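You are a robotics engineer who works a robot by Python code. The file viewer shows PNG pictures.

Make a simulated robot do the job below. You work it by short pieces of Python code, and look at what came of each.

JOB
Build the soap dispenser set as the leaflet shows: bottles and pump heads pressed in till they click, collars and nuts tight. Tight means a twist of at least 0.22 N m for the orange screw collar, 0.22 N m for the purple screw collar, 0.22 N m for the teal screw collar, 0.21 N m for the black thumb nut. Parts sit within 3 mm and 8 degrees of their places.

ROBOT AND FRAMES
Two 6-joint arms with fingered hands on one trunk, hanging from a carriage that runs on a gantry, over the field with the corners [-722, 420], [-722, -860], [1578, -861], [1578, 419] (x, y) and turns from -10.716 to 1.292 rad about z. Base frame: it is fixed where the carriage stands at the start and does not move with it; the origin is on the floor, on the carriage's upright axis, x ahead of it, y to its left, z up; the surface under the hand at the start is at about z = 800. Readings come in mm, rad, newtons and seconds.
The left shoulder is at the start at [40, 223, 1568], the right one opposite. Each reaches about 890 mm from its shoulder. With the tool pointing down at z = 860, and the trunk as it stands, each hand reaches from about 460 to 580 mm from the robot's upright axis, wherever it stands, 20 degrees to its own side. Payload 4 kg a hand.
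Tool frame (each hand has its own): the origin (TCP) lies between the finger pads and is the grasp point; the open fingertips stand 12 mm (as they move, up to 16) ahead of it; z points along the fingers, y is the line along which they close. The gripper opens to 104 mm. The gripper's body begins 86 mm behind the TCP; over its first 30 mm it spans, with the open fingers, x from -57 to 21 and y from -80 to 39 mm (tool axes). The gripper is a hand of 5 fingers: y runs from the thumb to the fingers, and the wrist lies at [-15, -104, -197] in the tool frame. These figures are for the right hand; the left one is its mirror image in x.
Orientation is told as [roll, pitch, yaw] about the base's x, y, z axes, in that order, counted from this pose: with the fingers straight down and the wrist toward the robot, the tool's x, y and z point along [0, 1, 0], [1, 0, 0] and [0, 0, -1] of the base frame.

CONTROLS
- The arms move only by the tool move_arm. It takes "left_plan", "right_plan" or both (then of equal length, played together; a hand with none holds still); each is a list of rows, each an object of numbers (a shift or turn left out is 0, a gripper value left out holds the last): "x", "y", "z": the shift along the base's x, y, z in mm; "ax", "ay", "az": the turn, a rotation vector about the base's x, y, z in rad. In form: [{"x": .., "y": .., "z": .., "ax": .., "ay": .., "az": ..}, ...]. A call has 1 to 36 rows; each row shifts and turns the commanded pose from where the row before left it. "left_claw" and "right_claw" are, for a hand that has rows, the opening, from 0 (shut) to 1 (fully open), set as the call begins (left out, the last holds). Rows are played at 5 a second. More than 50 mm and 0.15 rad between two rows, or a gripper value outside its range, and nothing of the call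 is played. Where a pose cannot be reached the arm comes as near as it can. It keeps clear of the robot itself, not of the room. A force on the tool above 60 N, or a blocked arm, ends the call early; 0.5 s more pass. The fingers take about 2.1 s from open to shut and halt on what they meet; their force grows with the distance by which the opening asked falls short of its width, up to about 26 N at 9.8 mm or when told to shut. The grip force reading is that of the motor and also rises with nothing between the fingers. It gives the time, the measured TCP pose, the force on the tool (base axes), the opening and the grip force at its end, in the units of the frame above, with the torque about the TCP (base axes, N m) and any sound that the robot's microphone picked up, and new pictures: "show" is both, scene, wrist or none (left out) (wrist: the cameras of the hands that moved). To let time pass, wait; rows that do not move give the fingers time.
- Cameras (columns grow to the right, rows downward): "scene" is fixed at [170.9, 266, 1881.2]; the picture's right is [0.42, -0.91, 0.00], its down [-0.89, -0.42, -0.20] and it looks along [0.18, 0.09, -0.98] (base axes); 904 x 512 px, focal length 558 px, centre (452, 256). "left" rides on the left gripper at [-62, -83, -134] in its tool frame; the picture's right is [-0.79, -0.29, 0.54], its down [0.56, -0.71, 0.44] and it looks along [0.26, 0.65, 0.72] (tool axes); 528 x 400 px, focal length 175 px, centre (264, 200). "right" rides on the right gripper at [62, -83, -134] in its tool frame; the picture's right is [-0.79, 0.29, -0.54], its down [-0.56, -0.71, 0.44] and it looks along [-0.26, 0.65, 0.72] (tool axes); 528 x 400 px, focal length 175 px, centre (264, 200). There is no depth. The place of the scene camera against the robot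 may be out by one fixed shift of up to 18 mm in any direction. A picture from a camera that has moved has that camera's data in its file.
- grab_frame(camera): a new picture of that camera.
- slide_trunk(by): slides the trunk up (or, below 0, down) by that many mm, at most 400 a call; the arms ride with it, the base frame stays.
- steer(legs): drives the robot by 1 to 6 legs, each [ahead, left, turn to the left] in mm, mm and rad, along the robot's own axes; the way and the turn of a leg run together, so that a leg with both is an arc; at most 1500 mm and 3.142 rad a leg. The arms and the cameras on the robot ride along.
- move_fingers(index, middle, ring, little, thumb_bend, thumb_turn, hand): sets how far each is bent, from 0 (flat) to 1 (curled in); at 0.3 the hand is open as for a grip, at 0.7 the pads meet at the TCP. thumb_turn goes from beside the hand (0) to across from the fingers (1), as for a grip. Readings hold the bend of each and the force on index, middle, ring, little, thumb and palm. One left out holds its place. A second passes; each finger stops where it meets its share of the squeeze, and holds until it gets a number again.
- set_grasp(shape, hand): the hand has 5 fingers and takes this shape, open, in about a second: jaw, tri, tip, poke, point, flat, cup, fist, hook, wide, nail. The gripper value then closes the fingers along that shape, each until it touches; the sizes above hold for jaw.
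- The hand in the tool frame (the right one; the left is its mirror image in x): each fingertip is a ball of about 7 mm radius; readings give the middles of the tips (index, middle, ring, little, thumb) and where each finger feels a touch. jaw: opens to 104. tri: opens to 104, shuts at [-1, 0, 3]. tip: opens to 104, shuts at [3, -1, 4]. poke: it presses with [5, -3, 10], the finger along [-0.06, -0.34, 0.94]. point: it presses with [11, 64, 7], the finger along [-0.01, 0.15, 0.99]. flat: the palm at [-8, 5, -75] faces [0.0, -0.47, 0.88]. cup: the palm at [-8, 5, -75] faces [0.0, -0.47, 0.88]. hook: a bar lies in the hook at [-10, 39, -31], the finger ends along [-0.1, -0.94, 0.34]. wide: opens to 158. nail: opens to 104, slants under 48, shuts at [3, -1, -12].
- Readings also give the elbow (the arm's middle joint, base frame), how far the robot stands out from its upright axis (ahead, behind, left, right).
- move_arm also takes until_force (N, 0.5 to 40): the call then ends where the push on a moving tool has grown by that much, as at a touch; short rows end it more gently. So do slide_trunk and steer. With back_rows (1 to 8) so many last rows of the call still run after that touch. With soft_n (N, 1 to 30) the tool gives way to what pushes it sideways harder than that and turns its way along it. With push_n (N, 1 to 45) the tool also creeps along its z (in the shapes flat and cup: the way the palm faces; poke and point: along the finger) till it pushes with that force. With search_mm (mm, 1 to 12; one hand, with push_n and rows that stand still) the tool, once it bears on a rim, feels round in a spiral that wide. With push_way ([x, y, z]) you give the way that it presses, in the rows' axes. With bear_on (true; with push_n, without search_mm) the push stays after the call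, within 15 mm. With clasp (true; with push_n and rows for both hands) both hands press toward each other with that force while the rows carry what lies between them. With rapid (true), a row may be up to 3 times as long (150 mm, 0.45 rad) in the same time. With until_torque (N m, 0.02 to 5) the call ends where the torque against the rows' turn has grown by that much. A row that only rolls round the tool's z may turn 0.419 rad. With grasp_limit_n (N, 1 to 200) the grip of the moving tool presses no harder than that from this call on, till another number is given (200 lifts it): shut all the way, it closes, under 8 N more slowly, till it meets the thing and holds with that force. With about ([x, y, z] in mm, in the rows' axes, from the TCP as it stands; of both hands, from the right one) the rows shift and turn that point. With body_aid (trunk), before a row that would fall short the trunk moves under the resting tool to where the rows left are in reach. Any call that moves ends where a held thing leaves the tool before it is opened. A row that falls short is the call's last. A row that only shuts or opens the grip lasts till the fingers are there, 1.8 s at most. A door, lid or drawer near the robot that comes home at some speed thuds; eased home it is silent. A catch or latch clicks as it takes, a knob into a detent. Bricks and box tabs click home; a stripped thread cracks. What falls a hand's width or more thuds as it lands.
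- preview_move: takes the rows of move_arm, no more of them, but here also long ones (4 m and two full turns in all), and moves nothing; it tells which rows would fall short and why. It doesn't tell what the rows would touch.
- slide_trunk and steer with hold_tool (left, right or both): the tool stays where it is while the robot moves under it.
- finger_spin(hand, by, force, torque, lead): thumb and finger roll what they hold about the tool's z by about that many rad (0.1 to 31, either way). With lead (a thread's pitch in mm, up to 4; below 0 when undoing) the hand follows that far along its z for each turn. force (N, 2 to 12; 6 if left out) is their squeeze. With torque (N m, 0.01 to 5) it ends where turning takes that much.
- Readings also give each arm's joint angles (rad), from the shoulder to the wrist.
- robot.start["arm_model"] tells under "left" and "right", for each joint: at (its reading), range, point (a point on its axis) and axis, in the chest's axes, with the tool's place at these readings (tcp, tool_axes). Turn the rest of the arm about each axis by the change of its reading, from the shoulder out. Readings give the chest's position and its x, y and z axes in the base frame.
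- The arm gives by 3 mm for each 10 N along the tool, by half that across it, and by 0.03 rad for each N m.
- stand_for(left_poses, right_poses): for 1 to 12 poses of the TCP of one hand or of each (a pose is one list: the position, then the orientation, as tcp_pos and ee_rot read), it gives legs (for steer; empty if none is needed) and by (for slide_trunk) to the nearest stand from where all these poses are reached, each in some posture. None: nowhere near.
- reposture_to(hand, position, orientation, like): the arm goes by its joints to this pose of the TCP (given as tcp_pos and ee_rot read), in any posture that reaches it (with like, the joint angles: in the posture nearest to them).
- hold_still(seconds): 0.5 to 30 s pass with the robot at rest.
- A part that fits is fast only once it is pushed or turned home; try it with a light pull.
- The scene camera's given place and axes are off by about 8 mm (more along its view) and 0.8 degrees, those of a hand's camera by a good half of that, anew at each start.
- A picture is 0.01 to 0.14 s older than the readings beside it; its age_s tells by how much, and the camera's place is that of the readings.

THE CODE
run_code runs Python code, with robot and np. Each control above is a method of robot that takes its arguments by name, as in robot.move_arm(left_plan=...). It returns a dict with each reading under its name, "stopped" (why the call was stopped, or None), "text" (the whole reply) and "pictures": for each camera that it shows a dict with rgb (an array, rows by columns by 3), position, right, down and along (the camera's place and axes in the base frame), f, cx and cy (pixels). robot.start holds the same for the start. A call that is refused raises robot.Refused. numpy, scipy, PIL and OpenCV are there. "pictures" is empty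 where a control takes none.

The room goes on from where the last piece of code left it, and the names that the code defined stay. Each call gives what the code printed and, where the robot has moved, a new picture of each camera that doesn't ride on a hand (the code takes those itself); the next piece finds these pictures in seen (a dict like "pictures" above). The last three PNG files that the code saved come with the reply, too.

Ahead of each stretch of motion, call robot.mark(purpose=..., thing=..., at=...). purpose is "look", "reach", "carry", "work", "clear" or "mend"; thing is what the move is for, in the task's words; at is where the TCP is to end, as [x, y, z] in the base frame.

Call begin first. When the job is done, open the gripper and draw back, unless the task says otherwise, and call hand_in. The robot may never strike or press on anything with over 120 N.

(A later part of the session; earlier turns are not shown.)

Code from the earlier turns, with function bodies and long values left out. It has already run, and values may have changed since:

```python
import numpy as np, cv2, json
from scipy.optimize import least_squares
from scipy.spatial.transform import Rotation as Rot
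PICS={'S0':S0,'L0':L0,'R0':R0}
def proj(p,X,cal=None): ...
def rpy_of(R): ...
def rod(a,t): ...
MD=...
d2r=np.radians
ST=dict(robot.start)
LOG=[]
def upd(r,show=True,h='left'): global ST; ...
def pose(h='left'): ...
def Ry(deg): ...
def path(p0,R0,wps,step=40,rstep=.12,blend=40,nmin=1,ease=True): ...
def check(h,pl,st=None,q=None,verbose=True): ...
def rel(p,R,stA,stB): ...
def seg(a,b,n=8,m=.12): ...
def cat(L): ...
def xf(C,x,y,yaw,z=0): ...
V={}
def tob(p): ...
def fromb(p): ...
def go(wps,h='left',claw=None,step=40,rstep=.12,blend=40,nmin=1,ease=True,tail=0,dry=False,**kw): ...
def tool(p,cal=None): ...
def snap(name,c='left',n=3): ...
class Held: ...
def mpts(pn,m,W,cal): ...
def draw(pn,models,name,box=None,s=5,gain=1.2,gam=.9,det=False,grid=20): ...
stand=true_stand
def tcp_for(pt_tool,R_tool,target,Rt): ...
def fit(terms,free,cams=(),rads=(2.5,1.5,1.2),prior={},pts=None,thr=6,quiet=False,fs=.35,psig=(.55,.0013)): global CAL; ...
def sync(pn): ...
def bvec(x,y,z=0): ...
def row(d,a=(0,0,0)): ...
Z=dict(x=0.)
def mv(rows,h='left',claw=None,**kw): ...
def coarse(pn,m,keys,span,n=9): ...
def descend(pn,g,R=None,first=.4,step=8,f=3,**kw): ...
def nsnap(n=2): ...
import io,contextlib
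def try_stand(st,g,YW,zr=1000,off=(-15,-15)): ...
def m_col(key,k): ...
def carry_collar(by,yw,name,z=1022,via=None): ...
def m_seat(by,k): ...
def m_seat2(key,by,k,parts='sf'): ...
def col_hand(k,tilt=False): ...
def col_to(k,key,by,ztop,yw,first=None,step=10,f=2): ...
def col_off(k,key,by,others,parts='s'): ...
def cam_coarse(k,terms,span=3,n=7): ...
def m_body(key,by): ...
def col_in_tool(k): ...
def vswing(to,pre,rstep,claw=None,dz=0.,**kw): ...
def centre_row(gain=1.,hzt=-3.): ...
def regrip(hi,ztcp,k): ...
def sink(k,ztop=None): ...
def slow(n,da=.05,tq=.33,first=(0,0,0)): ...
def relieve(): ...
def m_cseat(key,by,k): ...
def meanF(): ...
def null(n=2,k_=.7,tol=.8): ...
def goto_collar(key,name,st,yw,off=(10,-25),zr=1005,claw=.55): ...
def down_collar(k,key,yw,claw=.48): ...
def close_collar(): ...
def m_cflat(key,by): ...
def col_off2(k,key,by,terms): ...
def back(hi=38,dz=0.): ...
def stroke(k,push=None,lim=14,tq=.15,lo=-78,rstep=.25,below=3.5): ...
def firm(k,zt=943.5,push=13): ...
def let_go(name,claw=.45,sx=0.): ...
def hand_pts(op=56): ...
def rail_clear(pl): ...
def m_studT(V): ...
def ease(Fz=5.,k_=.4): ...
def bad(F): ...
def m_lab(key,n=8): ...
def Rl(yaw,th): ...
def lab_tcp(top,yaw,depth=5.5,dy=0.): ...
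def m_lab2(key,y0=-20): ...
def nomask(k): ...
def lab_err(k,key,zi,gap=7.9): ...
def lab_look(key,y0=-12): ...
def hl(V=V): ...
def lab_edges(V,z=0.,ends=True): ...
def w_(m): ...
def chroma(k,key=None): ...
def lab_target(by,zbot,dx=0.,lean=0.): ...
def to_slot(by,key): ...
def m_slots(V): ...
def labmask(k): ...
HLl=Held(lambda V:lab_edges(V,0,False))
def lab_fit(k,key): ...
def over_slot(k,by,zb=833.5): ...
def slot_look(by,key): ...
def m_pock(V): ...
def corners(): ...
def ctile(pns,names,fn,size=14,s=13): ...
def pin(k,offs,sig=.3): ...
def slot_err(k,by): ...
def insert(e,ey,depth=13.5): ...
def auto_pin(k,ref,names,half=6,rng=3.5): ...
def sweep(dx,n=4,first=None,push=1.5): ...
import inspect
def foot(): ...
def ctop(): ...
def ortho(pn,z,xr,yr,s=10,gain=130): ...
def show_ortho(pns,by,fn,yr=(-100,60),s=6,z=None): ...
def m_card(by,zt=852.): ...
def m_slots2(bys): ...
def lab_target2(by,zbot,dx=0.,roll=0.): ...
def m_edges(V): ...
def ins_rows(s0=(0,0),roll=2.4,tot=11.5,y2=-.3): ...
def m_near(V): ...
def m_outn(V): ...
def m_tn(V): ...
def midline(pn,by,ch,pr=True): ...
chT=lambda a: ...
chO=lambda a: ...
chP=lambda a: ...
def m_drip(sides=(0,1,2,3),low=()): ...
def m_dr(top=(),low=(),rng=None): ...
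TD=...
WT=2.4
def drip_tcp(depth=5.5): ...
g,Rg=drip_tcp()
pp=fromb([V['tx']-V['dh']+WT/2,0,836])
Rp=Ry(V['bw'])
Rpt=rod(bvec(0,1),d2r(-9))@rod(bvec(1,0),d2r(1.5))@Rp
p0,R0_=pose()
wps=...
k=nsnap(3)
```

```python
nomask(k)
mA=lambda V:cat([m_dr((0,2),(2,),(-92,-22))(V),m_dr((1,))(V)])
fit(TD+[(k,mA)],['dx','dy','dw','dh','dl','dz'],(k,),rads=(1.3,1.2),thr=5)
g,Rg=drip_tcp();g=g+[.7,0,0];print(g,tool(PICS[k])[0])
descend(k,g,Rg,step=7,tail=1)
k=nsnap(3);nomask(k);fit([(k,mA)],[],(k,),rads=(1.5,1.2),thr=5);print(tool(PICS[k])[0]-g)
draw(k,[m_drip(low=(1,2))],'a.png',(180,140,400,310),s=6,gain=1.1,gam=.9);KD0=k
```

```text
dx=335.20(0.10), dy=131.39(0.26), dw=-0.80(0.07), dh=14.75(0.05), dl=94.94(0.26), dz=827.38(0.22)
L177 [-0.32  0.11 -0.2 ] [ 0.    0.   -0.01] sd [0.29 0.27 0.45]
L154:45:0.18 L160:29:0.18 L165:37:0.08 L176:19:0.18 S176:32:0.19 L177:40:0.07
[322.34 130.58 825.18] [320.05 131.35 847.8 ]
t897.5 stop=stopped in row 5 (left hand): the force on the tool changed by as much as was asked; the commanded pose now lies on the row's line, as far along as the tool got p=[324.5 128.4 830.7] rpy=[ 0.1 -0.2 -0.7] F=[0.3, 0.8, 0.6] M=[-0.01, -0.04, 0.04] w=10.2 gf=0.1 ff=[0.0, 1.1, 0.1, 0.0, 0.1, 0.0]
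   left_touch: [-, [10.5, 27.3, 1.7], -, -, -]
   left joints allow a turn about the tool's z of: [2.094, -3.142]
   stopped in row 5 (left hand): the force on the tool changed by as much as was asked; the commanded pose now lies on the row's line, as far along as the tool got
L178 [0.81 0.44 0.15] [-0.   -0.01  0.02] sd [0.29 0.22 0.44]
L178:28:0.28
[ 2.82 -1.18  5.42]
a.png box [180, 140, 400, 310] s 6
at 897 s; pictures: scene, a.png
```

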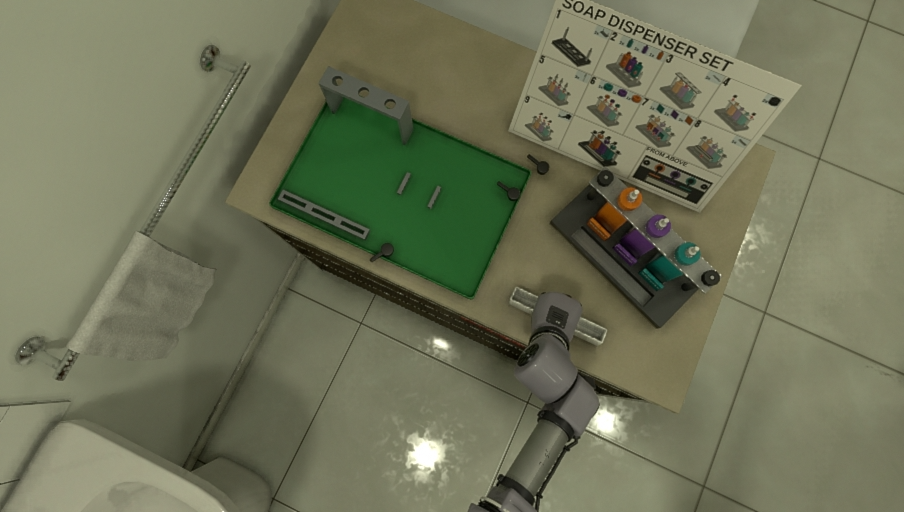

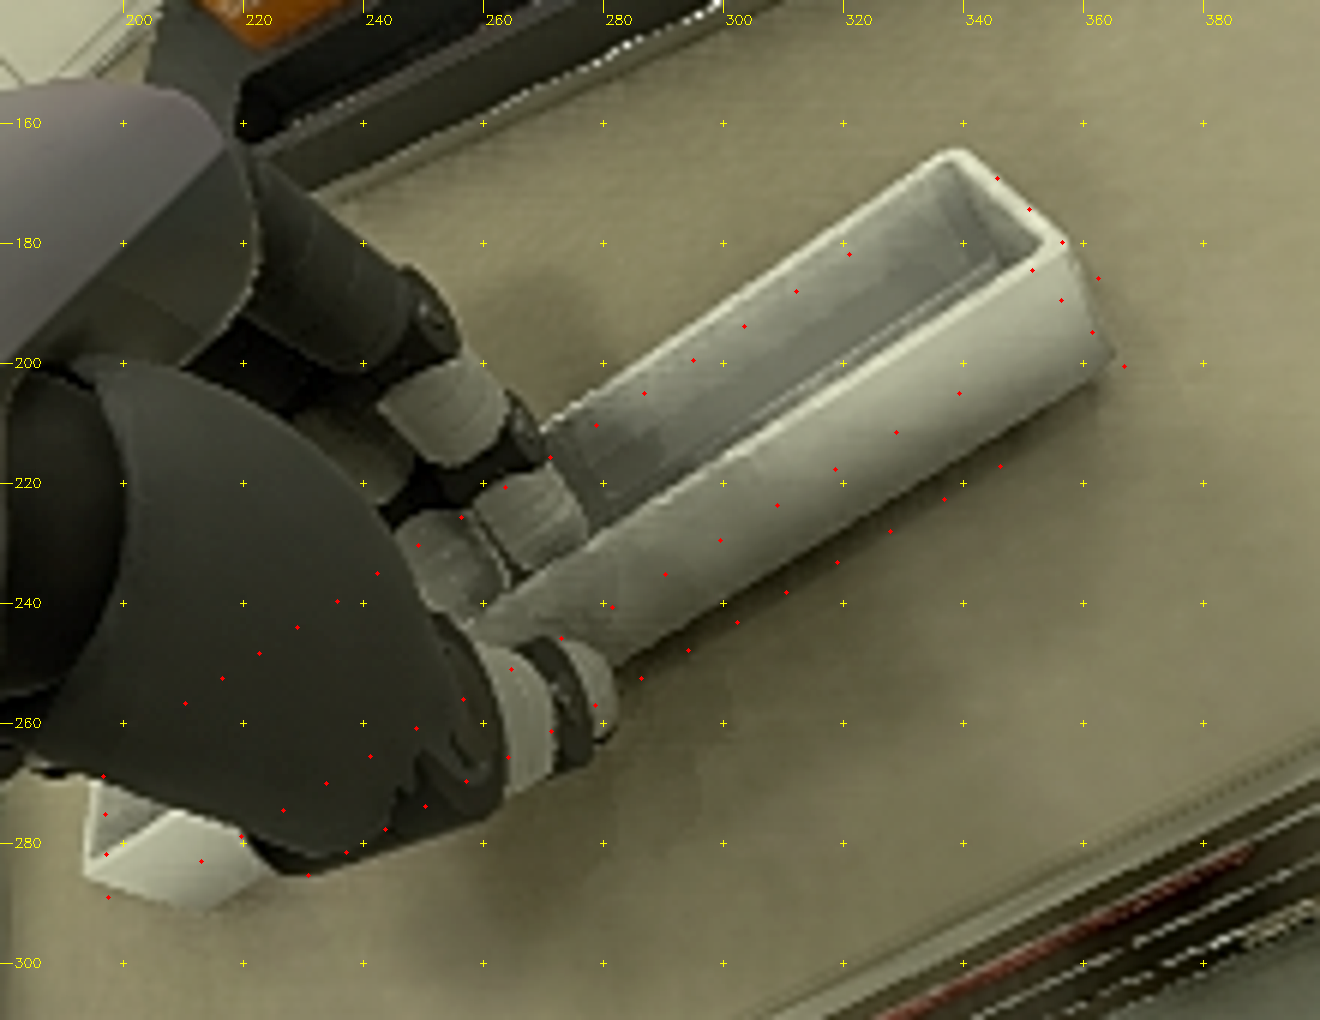

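```python
robot.mark(purpose='mend',thing='drip tray',at=[320.5,130.6,826.])
MT=np.array([10.1,9.6,4.2])
tp,tR=tool(PICS[k]);sync(k)
Rl8=rod([0,1,0],d2r(-8))@Ry(V['dw'])
def mid_target(x,z): return np.array([x,V['dy']+10.1-1.,z])-Rl8@MT
t1=mid_target(331.3,826.8);print(t1,Rl8[:,2],t1-tp)
go([(t1,Rl8)],claw=.065,step=2.5,rstep=.04,ease=False,tail=2,until_force=4)
k=nsnap(3);nomask(k);print(ST['left_fingertips'])
draw(k,[m_drip(low=(1,2))],'a.png',(180,140,400,310),s=6,gain=1.1,gam=.9)
```

```text
[321.07 130.53 829.6 ] [ 0.14  0.   -0.99] [-4.1   1.12 -0.99]
t899.0 stop=stopped in row 6 (left hand): the held thing left the tool; the commanded pose is now the measured one p=[321.7 130.5 828.6] rpy=[ 0.1 -7.3 -0.9] F=[0.4, -0.2, -0.9] M=[-0.02, -0.02, 0.0] w=5.5 gf=0.1 ff=[0.1, 0.1, 0.0, 0.0, 0.0, 0.1]
   left_mean force: [0.2, -0.23, 0.38]
   right_mean force: [0.52, 0.83, 0.65]
   left joints allow a turn about the tool's z of: [0.175, -2.967]
   stopped in row 6 (left hand): the held thing left the tool; the commanded pose is now the measured one
[[-5.8, 10.7, 3.9], [9.4, 9.3, 3.7], [26.4, -7.0, -55.5], [41.6, -9.9, -62.2], [0.2, -12.6, 3.3]]
a.png box [180, 140, 400, 310] s 6
at 899 s; pictures: scene, a.png
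```

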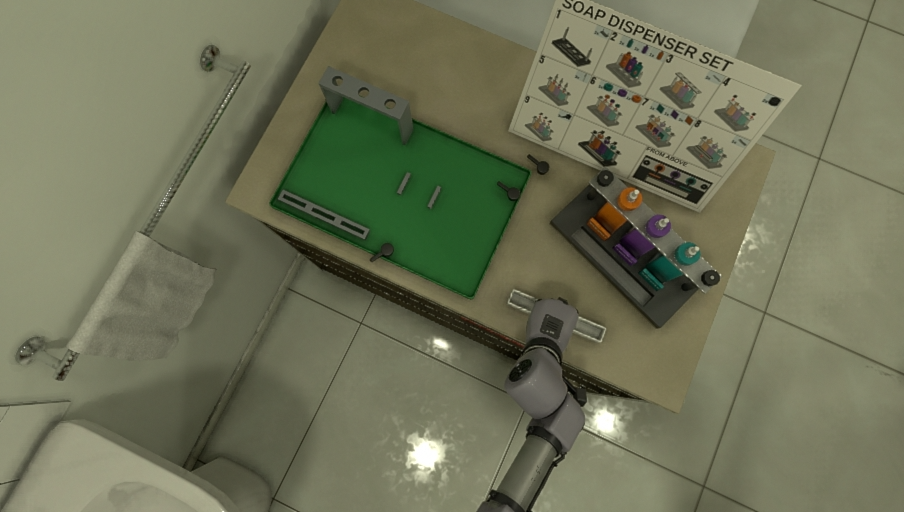

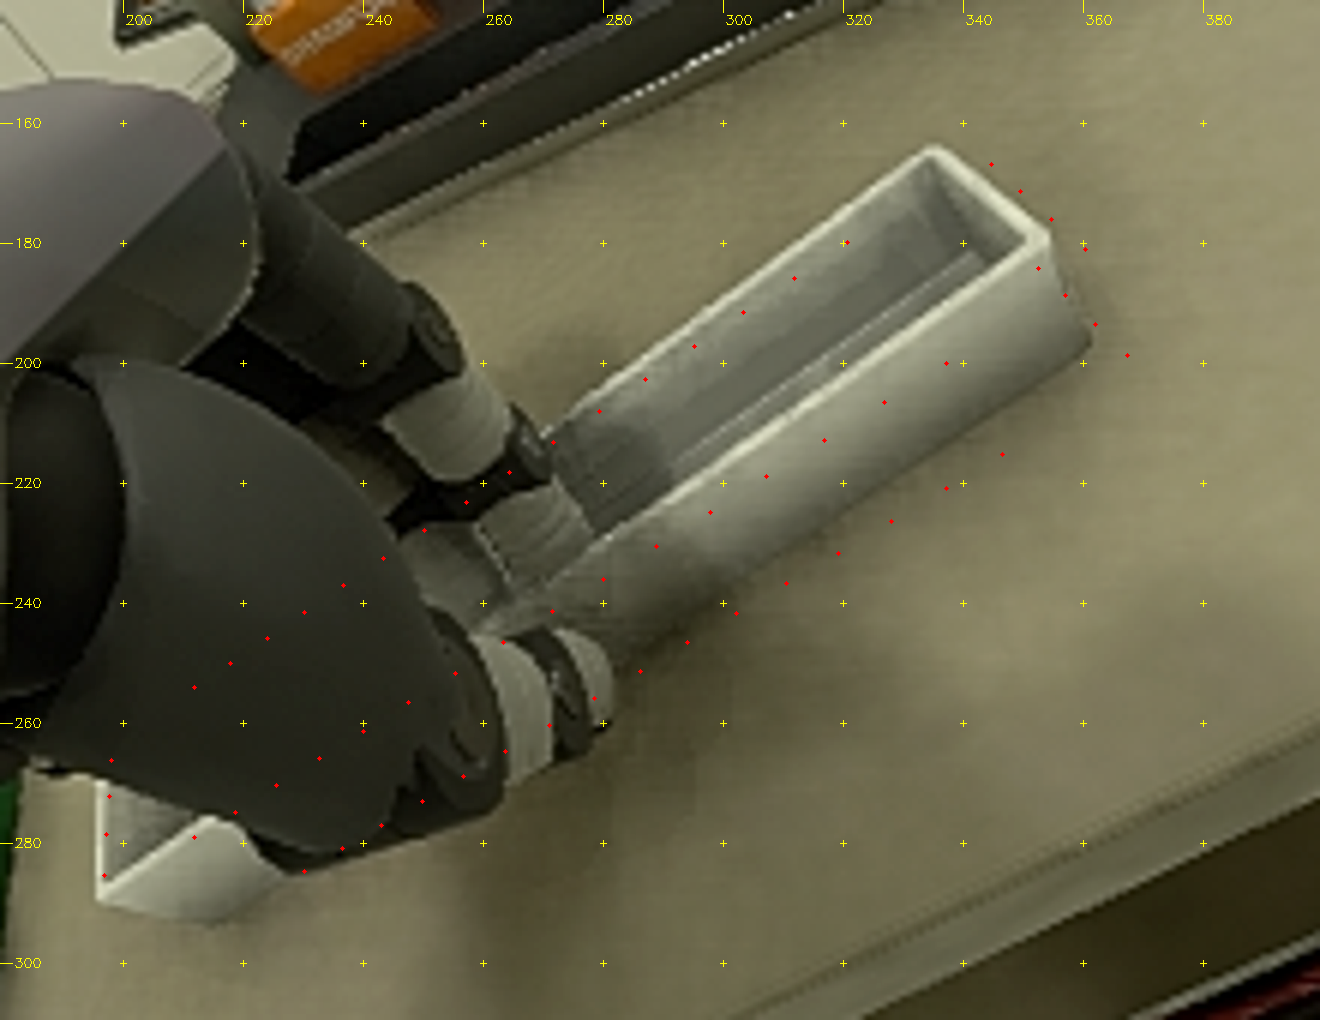

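```python
snap('S179','scene',3)
V['dr']=0.
def m_dr2(top=(),low=(),rng=None):
    f0=m_dr(top,low,rng)
    def f(V):
        W=dict(V,dx=0.,dy=0.,dw=0.);C=f0(W);piv=np.array([V['dh'],0,800.5]);Rr=rod([0,1,0],d2r(V['dr']))
        return xf(((C[0]-piv)@Rr.T+piv,C[1]@Rr.T)+tuple(C[2:]),V['dx'],V['dy'],V['dw'])
    return f
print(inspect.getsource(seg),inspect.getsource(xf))
pts=[((335,163.2),(1,-1,1)),((354.5,178.7),(-1,-1,1)),((361.5,196.5),(-1,-1,0)),((195.5,289.3),(-1,1,1)),((214,293.3),(-1,1,0))]
def res(x):
    r=[]
    for u,(a,b,c) in pts:
        piv=np.array([V['dh'],0,800.5]);X=rod([0,1,0],d2r(x[3]))@(np.array([a*V['dh'],b*V['dl'],V['dz'] if c else 800.5])-piv)+piv
        r+=list(proj(PICS[k],rod([0,0,1],d2r(x[2]))@X+[x[0],x[1],0])-u)
    return r
so=least_squares(res,[V['dx'],V['dy'],V['dw'],0]);print(so.x,so.fun.round(1))
V['dx'],V['dy'],V['dw'],V['dr']=so.x
mB=lambda V:cat([m_dr2((0,2),(2,),(-92,-22))(V),m_dr2((1,))(V)])
fit([(k,mB)],['dx','dy','dw','dr'],rads=(1.3,1.2),thr=5)
draw(k,[m_dr2((0,1,2,3),(2,))],'a.png',(180,140,400,310),s=6,gain=1.1,gam=.9)
tp,tR=tool(PICS[k])
for t in np.array(ST['left_fingertips'])[[0,1,4]]: print(rod([0,0,1],-d2r(V['dw']))@(tp+tR@t-[V['dx'],V['dy'],V['dz']]))
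```

```text
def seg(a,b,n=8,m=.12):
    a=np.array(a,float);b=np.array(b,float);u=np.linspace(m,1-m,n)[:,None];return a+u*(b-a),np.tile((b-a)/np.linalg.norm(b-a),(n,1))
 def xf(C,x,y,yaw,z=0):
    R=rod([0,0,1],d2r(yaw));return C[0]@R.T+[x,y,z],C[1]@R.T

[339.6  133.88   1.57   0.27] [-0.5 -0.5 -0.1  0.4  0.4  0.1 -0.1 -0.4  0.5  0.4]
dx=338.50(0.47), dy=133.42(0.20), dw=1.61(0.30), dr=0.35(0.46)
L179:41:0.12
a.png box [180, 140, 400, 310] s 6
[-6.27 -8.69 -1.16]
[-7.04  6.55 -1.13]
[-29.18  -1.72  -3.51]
at 899 s; pictures: a.png
```

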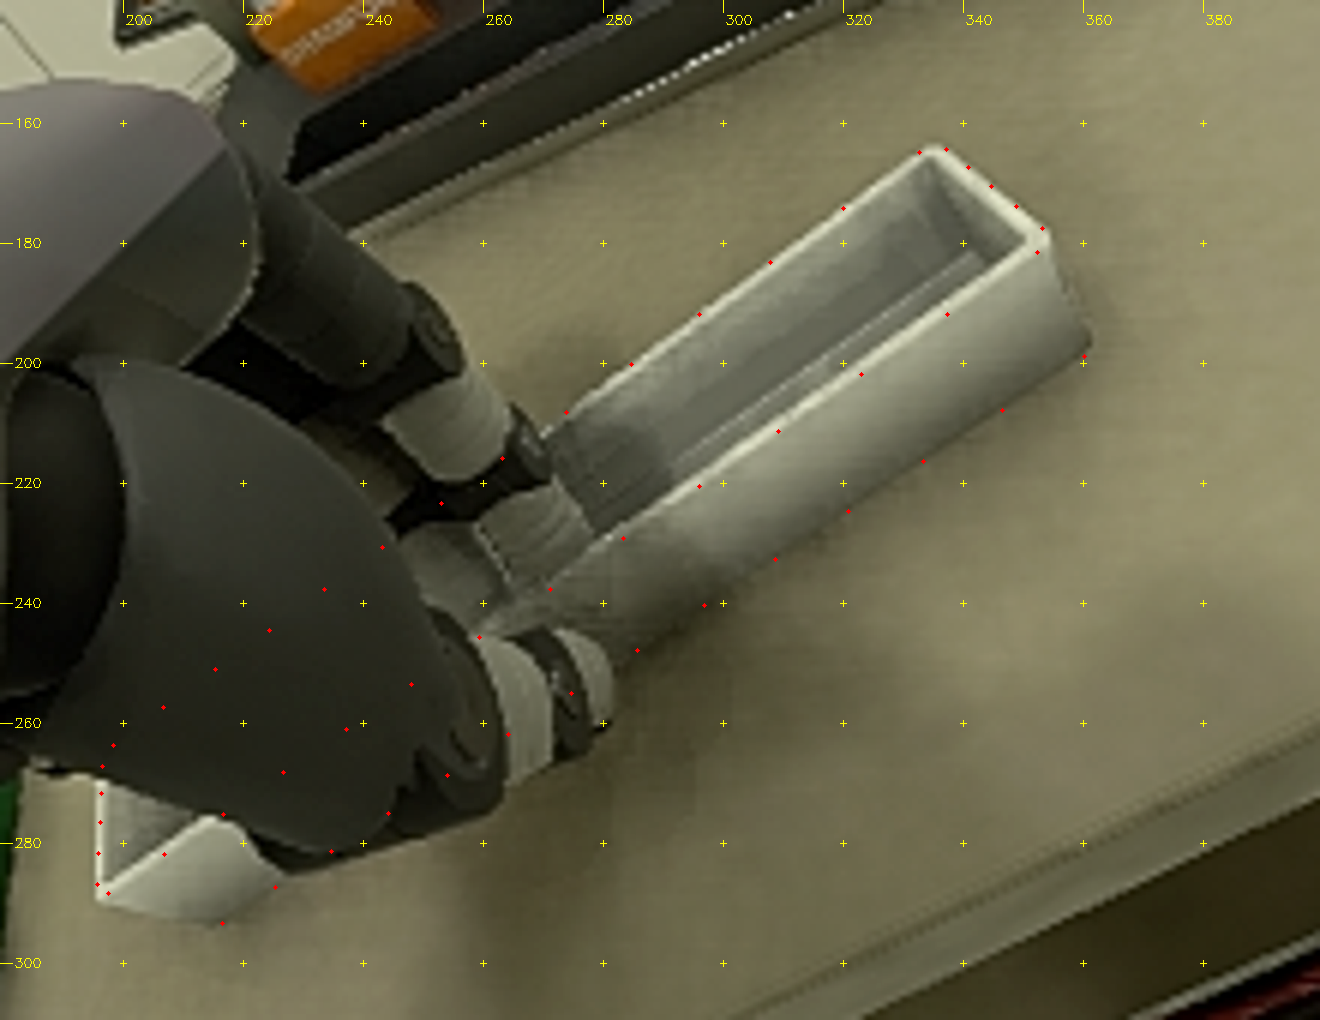

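```python
V['dr']=0.
robot.mark(purpose='reach',thing='drip tray',at=(pose()[0]+[3,1,-3.3]).tolist())
mv([row([.6,.7,-1.6],(0,0,.015)),row([.4,.5,-1.6],(0,0,.015)),Z],until_force=3)
k=nsnap(3);nomask(k);fit([(k,mB)],['dx','dy','dw','dr'],rads=(1.5,1.2),thr=5)
tp,tR=tool(PICS[k])
for t in np.array(ST['left_fingertips'])[[0,1,4]]: print(rod([0,0,1],-d2r(V['dw']))@(tp+tR@t-[V['dx'],V['dy'],V['dz']]))
```

```text
t899.9 stop=None p=[322.7 130.6 826.9] rpy=[ 0.  -7.4  0.7] F=[-0.7, 0.0, 1.9] M=[0.06, -0.05, 0.04] w=4.6 gf=0.1 ff=[0.0, 2.0, 0.0, 0.1, 0.1, 0.0]
   left_touch: [-, [9.7, 26.6, 1.8], -, -, -]
   left joints allow a turn about the tool's z of: [2.793, -2.967]
dx=340.21(0.99), dy=132.90(0.22), dw=2.31(0.63), dr=-5.12(1.09)
L180:14:0.14
[-6.2  -7.6  -2.75]
[-7.2   7.64 -2.74]
[-28.04  -0.9   -4.08]
at 900 s; pictures: scene
```

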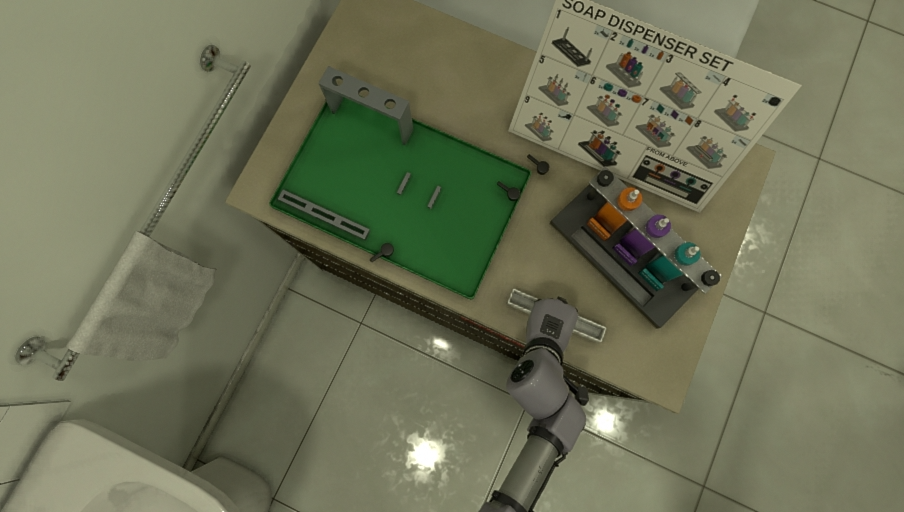

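```python
V.update(dx=338.5,dy=133.4,dw=1.6,dr=0.)
with contextlib.redirect_stdout(io.StringIO()): coarse(k,mB,['dx','dw'],[3,2],n=9)
fit([(k,mB)],['dx','dy','dw','dr'],rads=(1.5,1.2),thr=5,prior=dict(dr=2))
draw(k,[m_dr2((0,1,2,3),(2,))],'a.png',(180,140,400,310),s=6,gain=1.1,gam=.9)
for t in np.array(ST['left_fingertips'])[[0,1,4]]: print(rod([0,0,1],-d2r(V['dw']))@(tp+tR@t-[V['dx'],V['dy'],V['dz']]))
print(rod([0,0,1],-d2r(V['dw']))@(tp+tR@[9.7,26.6,1.8]-[V['dx'],V['dy'],V['dz']]),ST['left_fingertips'])
```

```text
dx=340.14(0.46), dy=133.22(0.20), dw=1.64(0.28), dr=0.46(0.51)
L180:40:0.09
a.png box [180, 140, 400, 310] s 6
[-6.05 -7.99 -2.75]
[-7.23  7.23 -2.74]
[-27.96  -1.55  -4.08]
[9.69 7.28 1.35] [[-5.8, 10.7, 3.9], [9.4, 9.3, 3.7], [26.4, -7.0, -55.5], [41.6, -9.9, -62.2], [0.3, -11.3, 2.4]]
at 900 s; pictures: a.png
```

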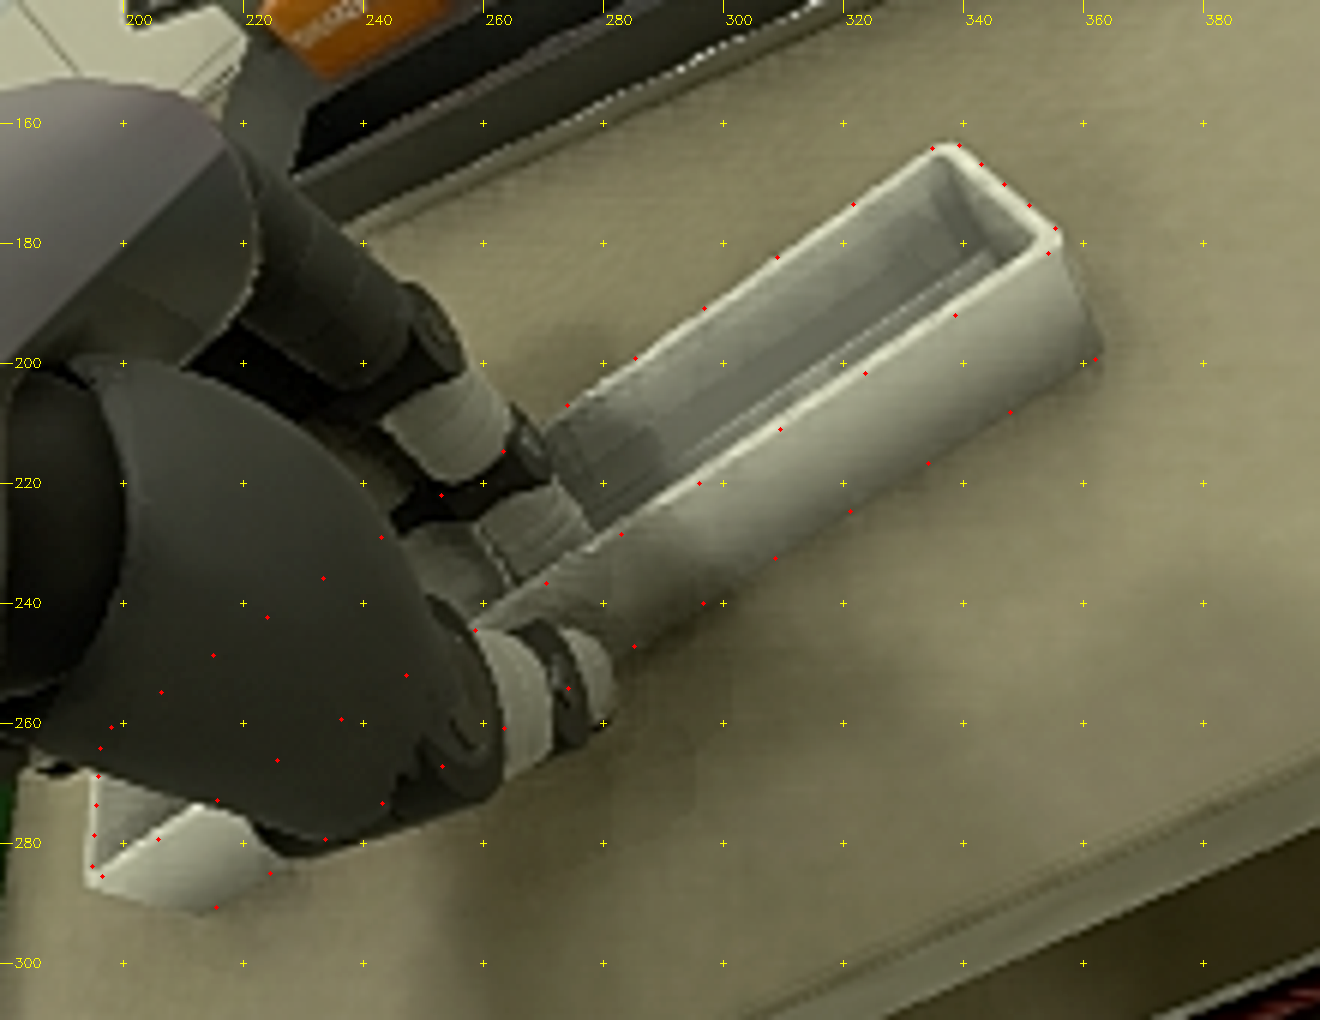

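```python
mv([row([.5,0,0]),Z,Z,Z],claw=0,grasp_limit_n=16)
print(ST['left_fingertips'])
k=nsnap(3);nomask(k);fit([(k,mB)],['dx','dy','dw','dr'],rads=(1.5,1.2),thr=5,prior=dict(dr=3))
draw(k,[m_dr2((0,1,2,3),(2,))],'a.png',(180,140,400,310),s=6,gain=1.1,gam=.9)
```

```text
t901.7 stop=None p=[323.8 131.4 825.4] rpy=[ 0.  -7.4  0.7] F=[-0.4, -0.1, 0.5] M=[0.01, 0.02, -0.02] w=0.0 gf=16.2 ff=[8.6, 7.1, 0.1, 0.1, 15.7, 0.0]
   left_mean force: [0.21, 0.01, 0.2]
   left_touch: [[-5.5, 2.4, 3.4], [10.0, 0.9, 2.7], -, -, [-0.3, -0.8, 3.8]]
   right_mean force: [0.3, 0.14, 0.21]
   left joints allow a turn about the tool's z of: [2.793, -2.967]
[[-5.3, 7.1, 3.7], [9.3, 5.8, 3.8], [27.8, -6.7, -64.6], [41.9, -9.0, -68.2], [-0.1, -5.8, 3.4]]
dx=341.67(0.97), dy=133.24(10.00), dw=1.06(0.57), dr=-0.36(1.06)
L181:17:0.30
a.png box [180, 140, 400, 310] s 6
at 902 s; pictures: scene, a.png
```

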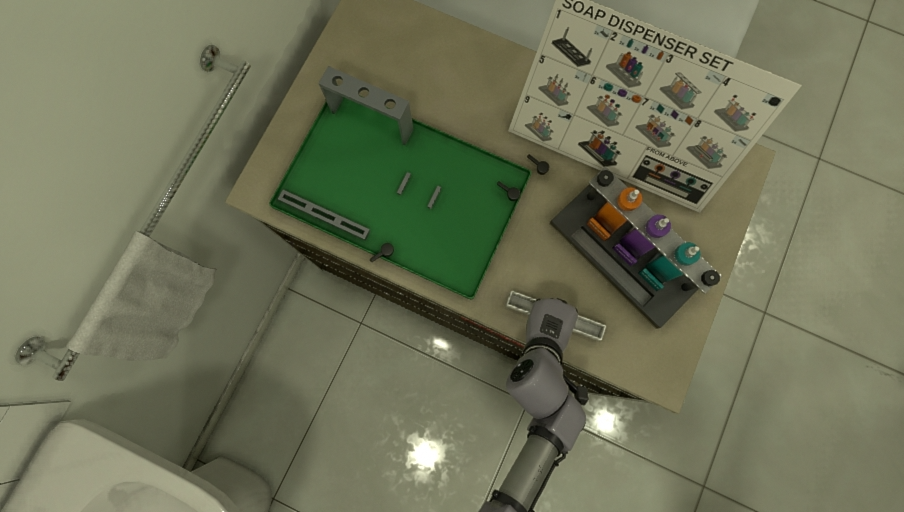

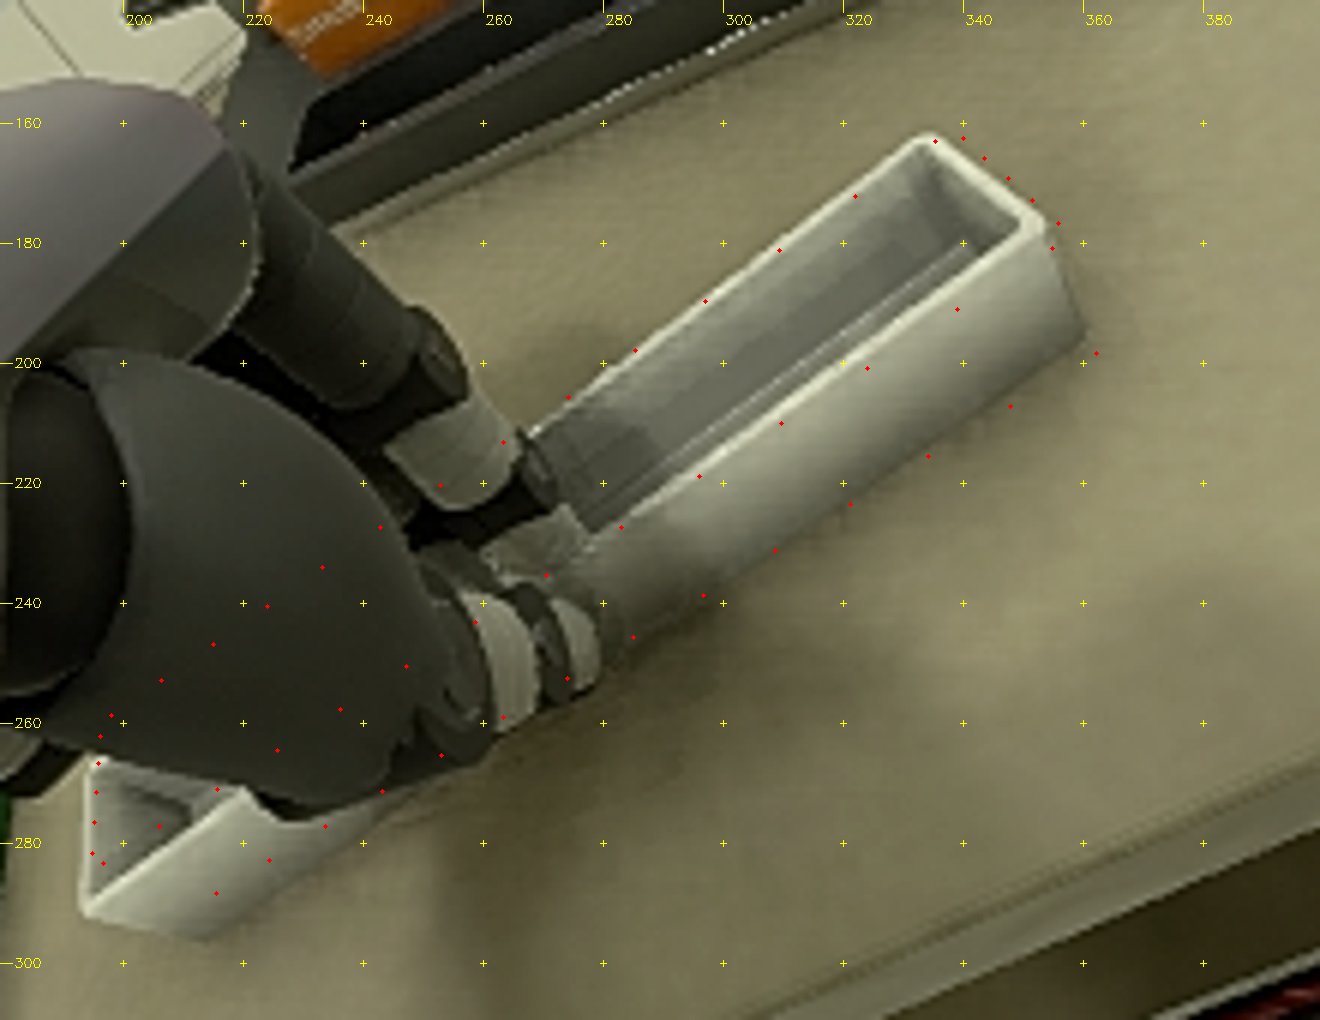

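```python
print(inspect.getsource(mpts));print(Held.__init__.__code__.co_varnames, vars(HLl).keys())
mC=lambda V:cat([m_dr2((0,2),(2,),(-92,-22))(V),m_dr2((1,3))(V),m_dr2((2,),(2,),(55,92))(V)])
V.update(dx=341.,dy=133.3,dw=5.,dr=0.)
with contextlib.redirect_stdout(io.StringIO()): coarse(k,mC,['dx','dw'],[3,2],n=13)
fit([(k,mC)],['dx','dy','dw','dr'],rads=(1.5,1.2),thr=5,prior=dict(dr=3))
fit([(k,mC)],['dx','dy','dw','dr','dl'],rads=(1.2,),thr=5,prior=dict(dr=3,dl=.3))
draw(k,[mC],'a.png',(180,140,400,310),s=6,gain=1.1,gam=.9)
tp,tR=tool(PICS[k])
for t in np.array([ST['left_touch'][i] for i in(0,1,4)]): print(rod([0,0,1],-d2r(V['dw']))@(tp+tR@t-[V['dx'],V['dy'],V['dz']]))
```

```text
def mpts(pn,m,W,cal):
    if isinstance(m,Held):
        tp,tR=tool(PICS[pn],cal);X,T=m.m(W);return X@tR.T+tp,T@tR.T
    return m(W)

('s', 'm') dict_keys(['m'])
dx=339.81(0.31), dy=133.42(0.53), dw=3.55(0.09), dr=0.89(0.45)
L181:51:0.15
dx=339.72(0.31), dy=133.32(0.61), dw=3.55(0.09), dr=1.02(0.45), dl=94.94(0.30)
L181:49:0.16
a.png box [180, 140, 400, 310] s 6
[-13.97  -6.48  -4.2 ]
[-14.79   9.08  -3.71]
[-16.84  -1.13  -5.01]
at 902 s; pictures: a.png
```

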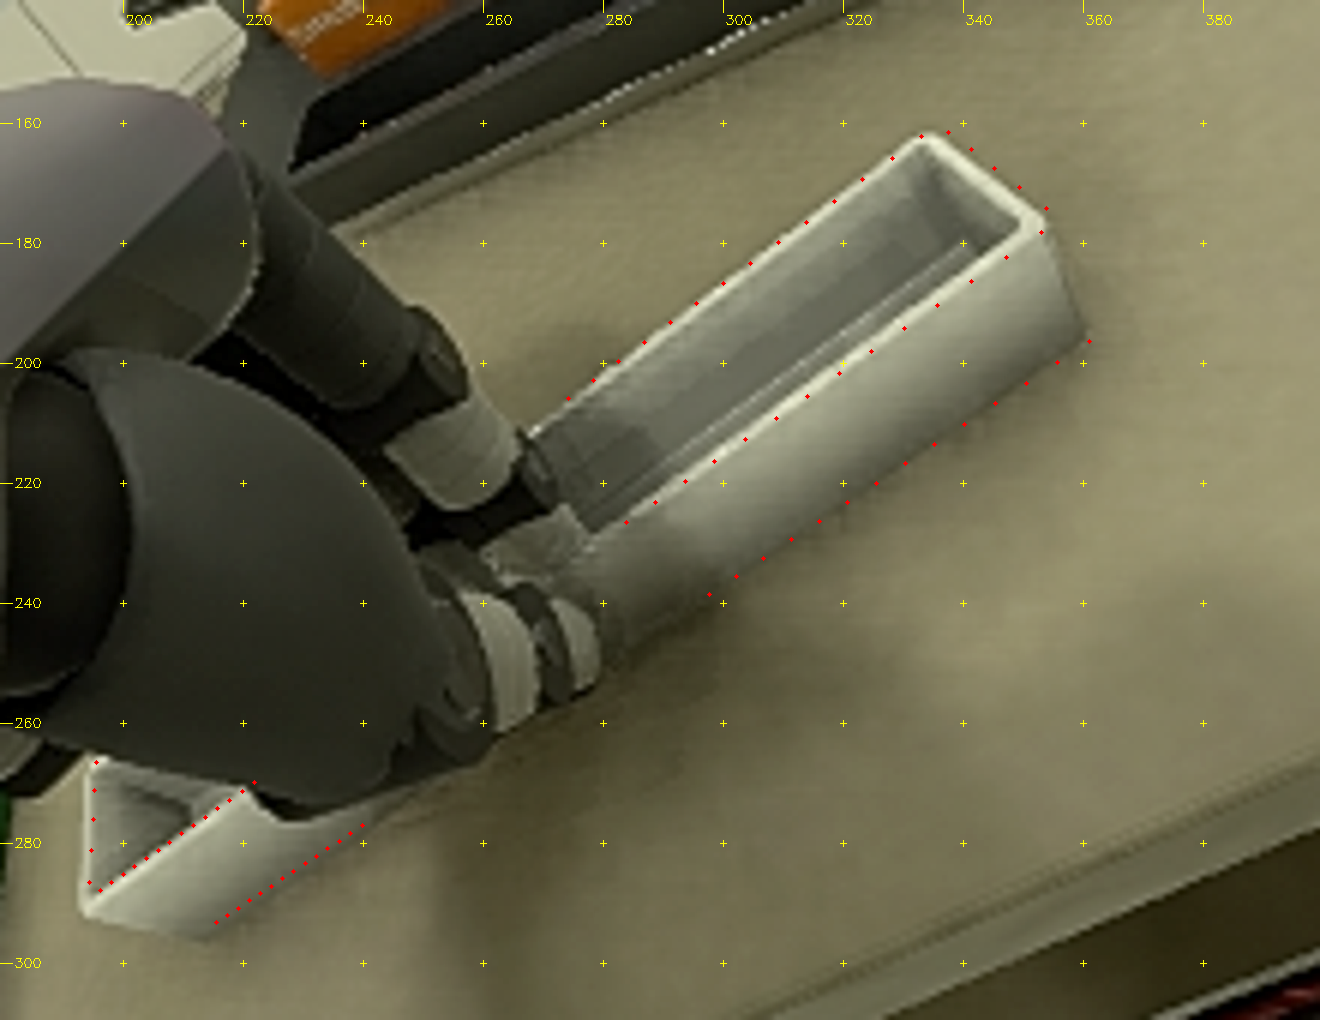

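```python
pts=[((333.7,160.8),(1,-1,1)),((353.5,176.3),(-1,-1,1)),((360.3,196.2),(-1,-1,0)),((192.8,292.2),(-1,1,1)),((213,296.3),(-1,1,0))]
so=least_squares(res,[V['dx'],V['dy'],V['dw'],0]);print(so.x,so.fun.round(1))
V['dx'],V['dy'],V['dw'],V['dr']=so.x
fit([(k,mC)],['dx','dy','dw','dr'],rads=(1.1,1.),thr=5,prior=dict(dr=3))
draw(k,[mC],'a.png',(180,140,400,310),s=6,gain=1.1,gam=.9)
KD=k;DH=V['dz']-800.5
# tray frame: origin at the middle of its underside
Rw=rod([0,0,1],d2r(V['dw']))@rod([0,1,0],d2r(V['dr']));piv=np.array([V['dh'],0,0])
ow=np.array([V['dx'],V['dy'],800.5])+rod([0,0,1],d2r(V['dw']))@piv-Rw@piv
DR0=tR.T@Rw;DO0=tR.T@(ow-tp);print(DO0,DH)
DG=DR0.T@(np.array([1,0.5,3.4])-DO0);print('grip in tray',DG)
V.update(ex=0.,ey=0.,ez=0.,erx=0.,ery=0.,erz=0.)
def hd(V=V):
    Rr=DR0@Rot.from_rotvec(d2r([V['erx'],V['ery'],V['erz']])).as_matrix()
    return DO0+DR0@(DG+[V['ex'],V['ey'],V['ez']])-Rr@DG,Rr
def _hd(V):
    h,l=V['dh'],V['dl'];z=DH
    C=cat([seg((h,-92,z),(h,-25,z),12,0),seg((-h,-92,z),(-h,-22,z),14,0),seg((-h,-92,0),(-h,-22,0),14,0),seg((-h+3,-l,z),(h-3,-l,z),5,0),seg((-h+3,l,z),(h-3,l,z),5,0),
           seg((-h,55,z),(-h,92,z),7,0),seg((-h,55,0),(-h,92,0),7,0),seg((-h,-l,3),(-h,-l,z-3),5,0),seg((-h,l,3),(-h,l,z-3),5,0)])
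    b,Rr=hd(V);return C[0]@Rr.T+b,C[1]@Rr.T
HD=Held(_hd)
def drip_target(cx,cy,cz,roll=0.,pitch=0.):
    "pose with the tray's front right foot corner at (cx,cy,cz) from the recess's front right rim corner"
    b,Rr=hd();c=b+Rr@[-V['dh'],-V['dl'],0]
    Rt=rod(bvec(0,1),d2r(-roll))@rod(bvec(1,0),d2r(pitch))@rod([0,0,1],d2r(V['bw']))
    return tcp_for(c,Rr,fromb([V['tx']-V['th']+cx,-V['tl']+cy,V['bz']+cz]),Rt)
pa,Ra=drip_target(1.5,2.5,22,9,1.5);print(pa,np.degrees(rpy_of(Ra)))
b,Rr=hd();print([ (tob(pa+Ra@(b+Rr@[sx*V['dh'],sy*V['dl'],z]))).round(1).tolist() for sx in(-1,1) for sy in(-1,1) for z in(0,DH)])
```

```text
[339.52 135.49   4.32   0.56] [-0.7  0.6 -0.1  0.8  0.9 -1.1  0.3 -0.4 -0.2  0.3]
dx=340.08(0.32), dy=136.92(0.18), dw=3.87(0.14), dr=-0.42(0.51)
L181:50:0.14
a.png box [180, 140, 400, 310] s 6
[ 5.26 13.44 27.78] 26.880537371315768
grip in tray [-15.97  -3.37  22.66]
[453.44  77.8  875.09] [  1.96 -15.79 -24.87]
[[-83.6, -93.1, 847.4], [-87.8, -93.8, 874.0], [-84.3, 96.7, 852.3], [-88.5, 96.0, 878.9], [-54.4, -93.1, 852.1], [-58.6, -93.8, 878.6], [-55.2, 96.7, 857.0], [-59.4, 96.0, 883.5]]
at 902 s; pictures: a.png
```

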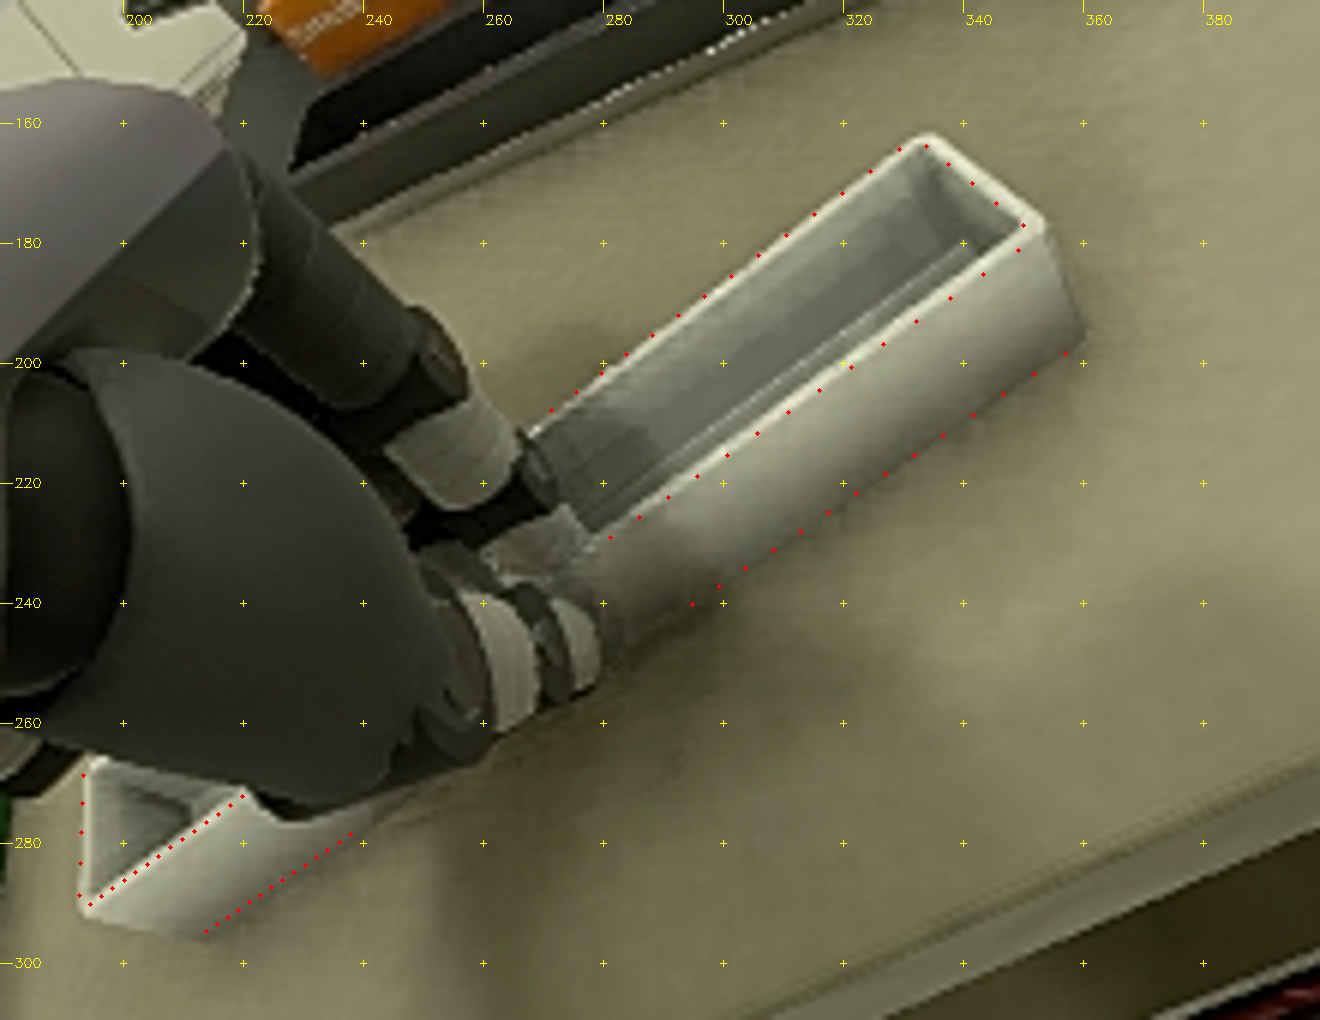

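```python
V['dx'],V['dy'],V['dw'],V['dr']=339.6,135.5,4.4,0.
Rw=rod([0,0,1],d2r(V['dw']));ow=np.array([V['dx'],V['dy'],800.5]);DR0=tR.T@Rw;DO0=tR.T@(ow-tp);DG=DR0.T@(np.array([1,0.5,3.4])-DO0)
pa,Ra=drip_target(1.5,2.5,18,9,1.5)
robot.mark(purpose='carry',thing='drip tray',at=drip_target(.6,.6,-11)[0].tolist())
sync(k);p0,R0_=pose()
go([(p0+[0,0,12],None),(p0+[25,-10,50],None),(pa+bvec(-22,0)+[0,0,10],Ra),(pa,None)],step=15,blend=14,tail=1)
k=nsnap(3);nomask(k)
def m_front2(V):
    z=V['bz'];xf_=V['tx']-V['th']
    return xf(cat([seg((V['oxf'],-143,z),(V['oxf'],-20,z),14,0),seg((V['oxf']+3,-V['oln'],z),(0,-V['oln'],z),10,0),seg((xf_,-93,z),(xf_,-20,z),10,0),seg((xf_+2,-V['tl'],z),(xf_+16,-V['tl'],z),4,0)]),V['bx'],V['by'],V['bw'])
draw(k,[HD,m_front2],'a.png',(170,110,450,320),s=5,gain=1.3,gam=.75)
```

```text
t904.7 stop=None p=[455.7  79.6 870.9] rpy=[  1.9 -16.2 -25.3] F=[0.0, 0.3, -0.1] M=[-0.01, 0.03, 0.02] w=0.0 gf=15.7 ff=[8.6, 7.0, 0.0, 0.1, 15.6, 0.0]
   left_touch: [[-6.4, 2.0, 4.0], [10.3, 1.2, 2.7], -, -, [0.5, -1.4, 4.6]]
   left joints allow a turn about the tool's z of: [1.047, -3.316]
a.png box [170, 110, 450, 320] s 5
at 905 s; pictures: scene, a.png
```

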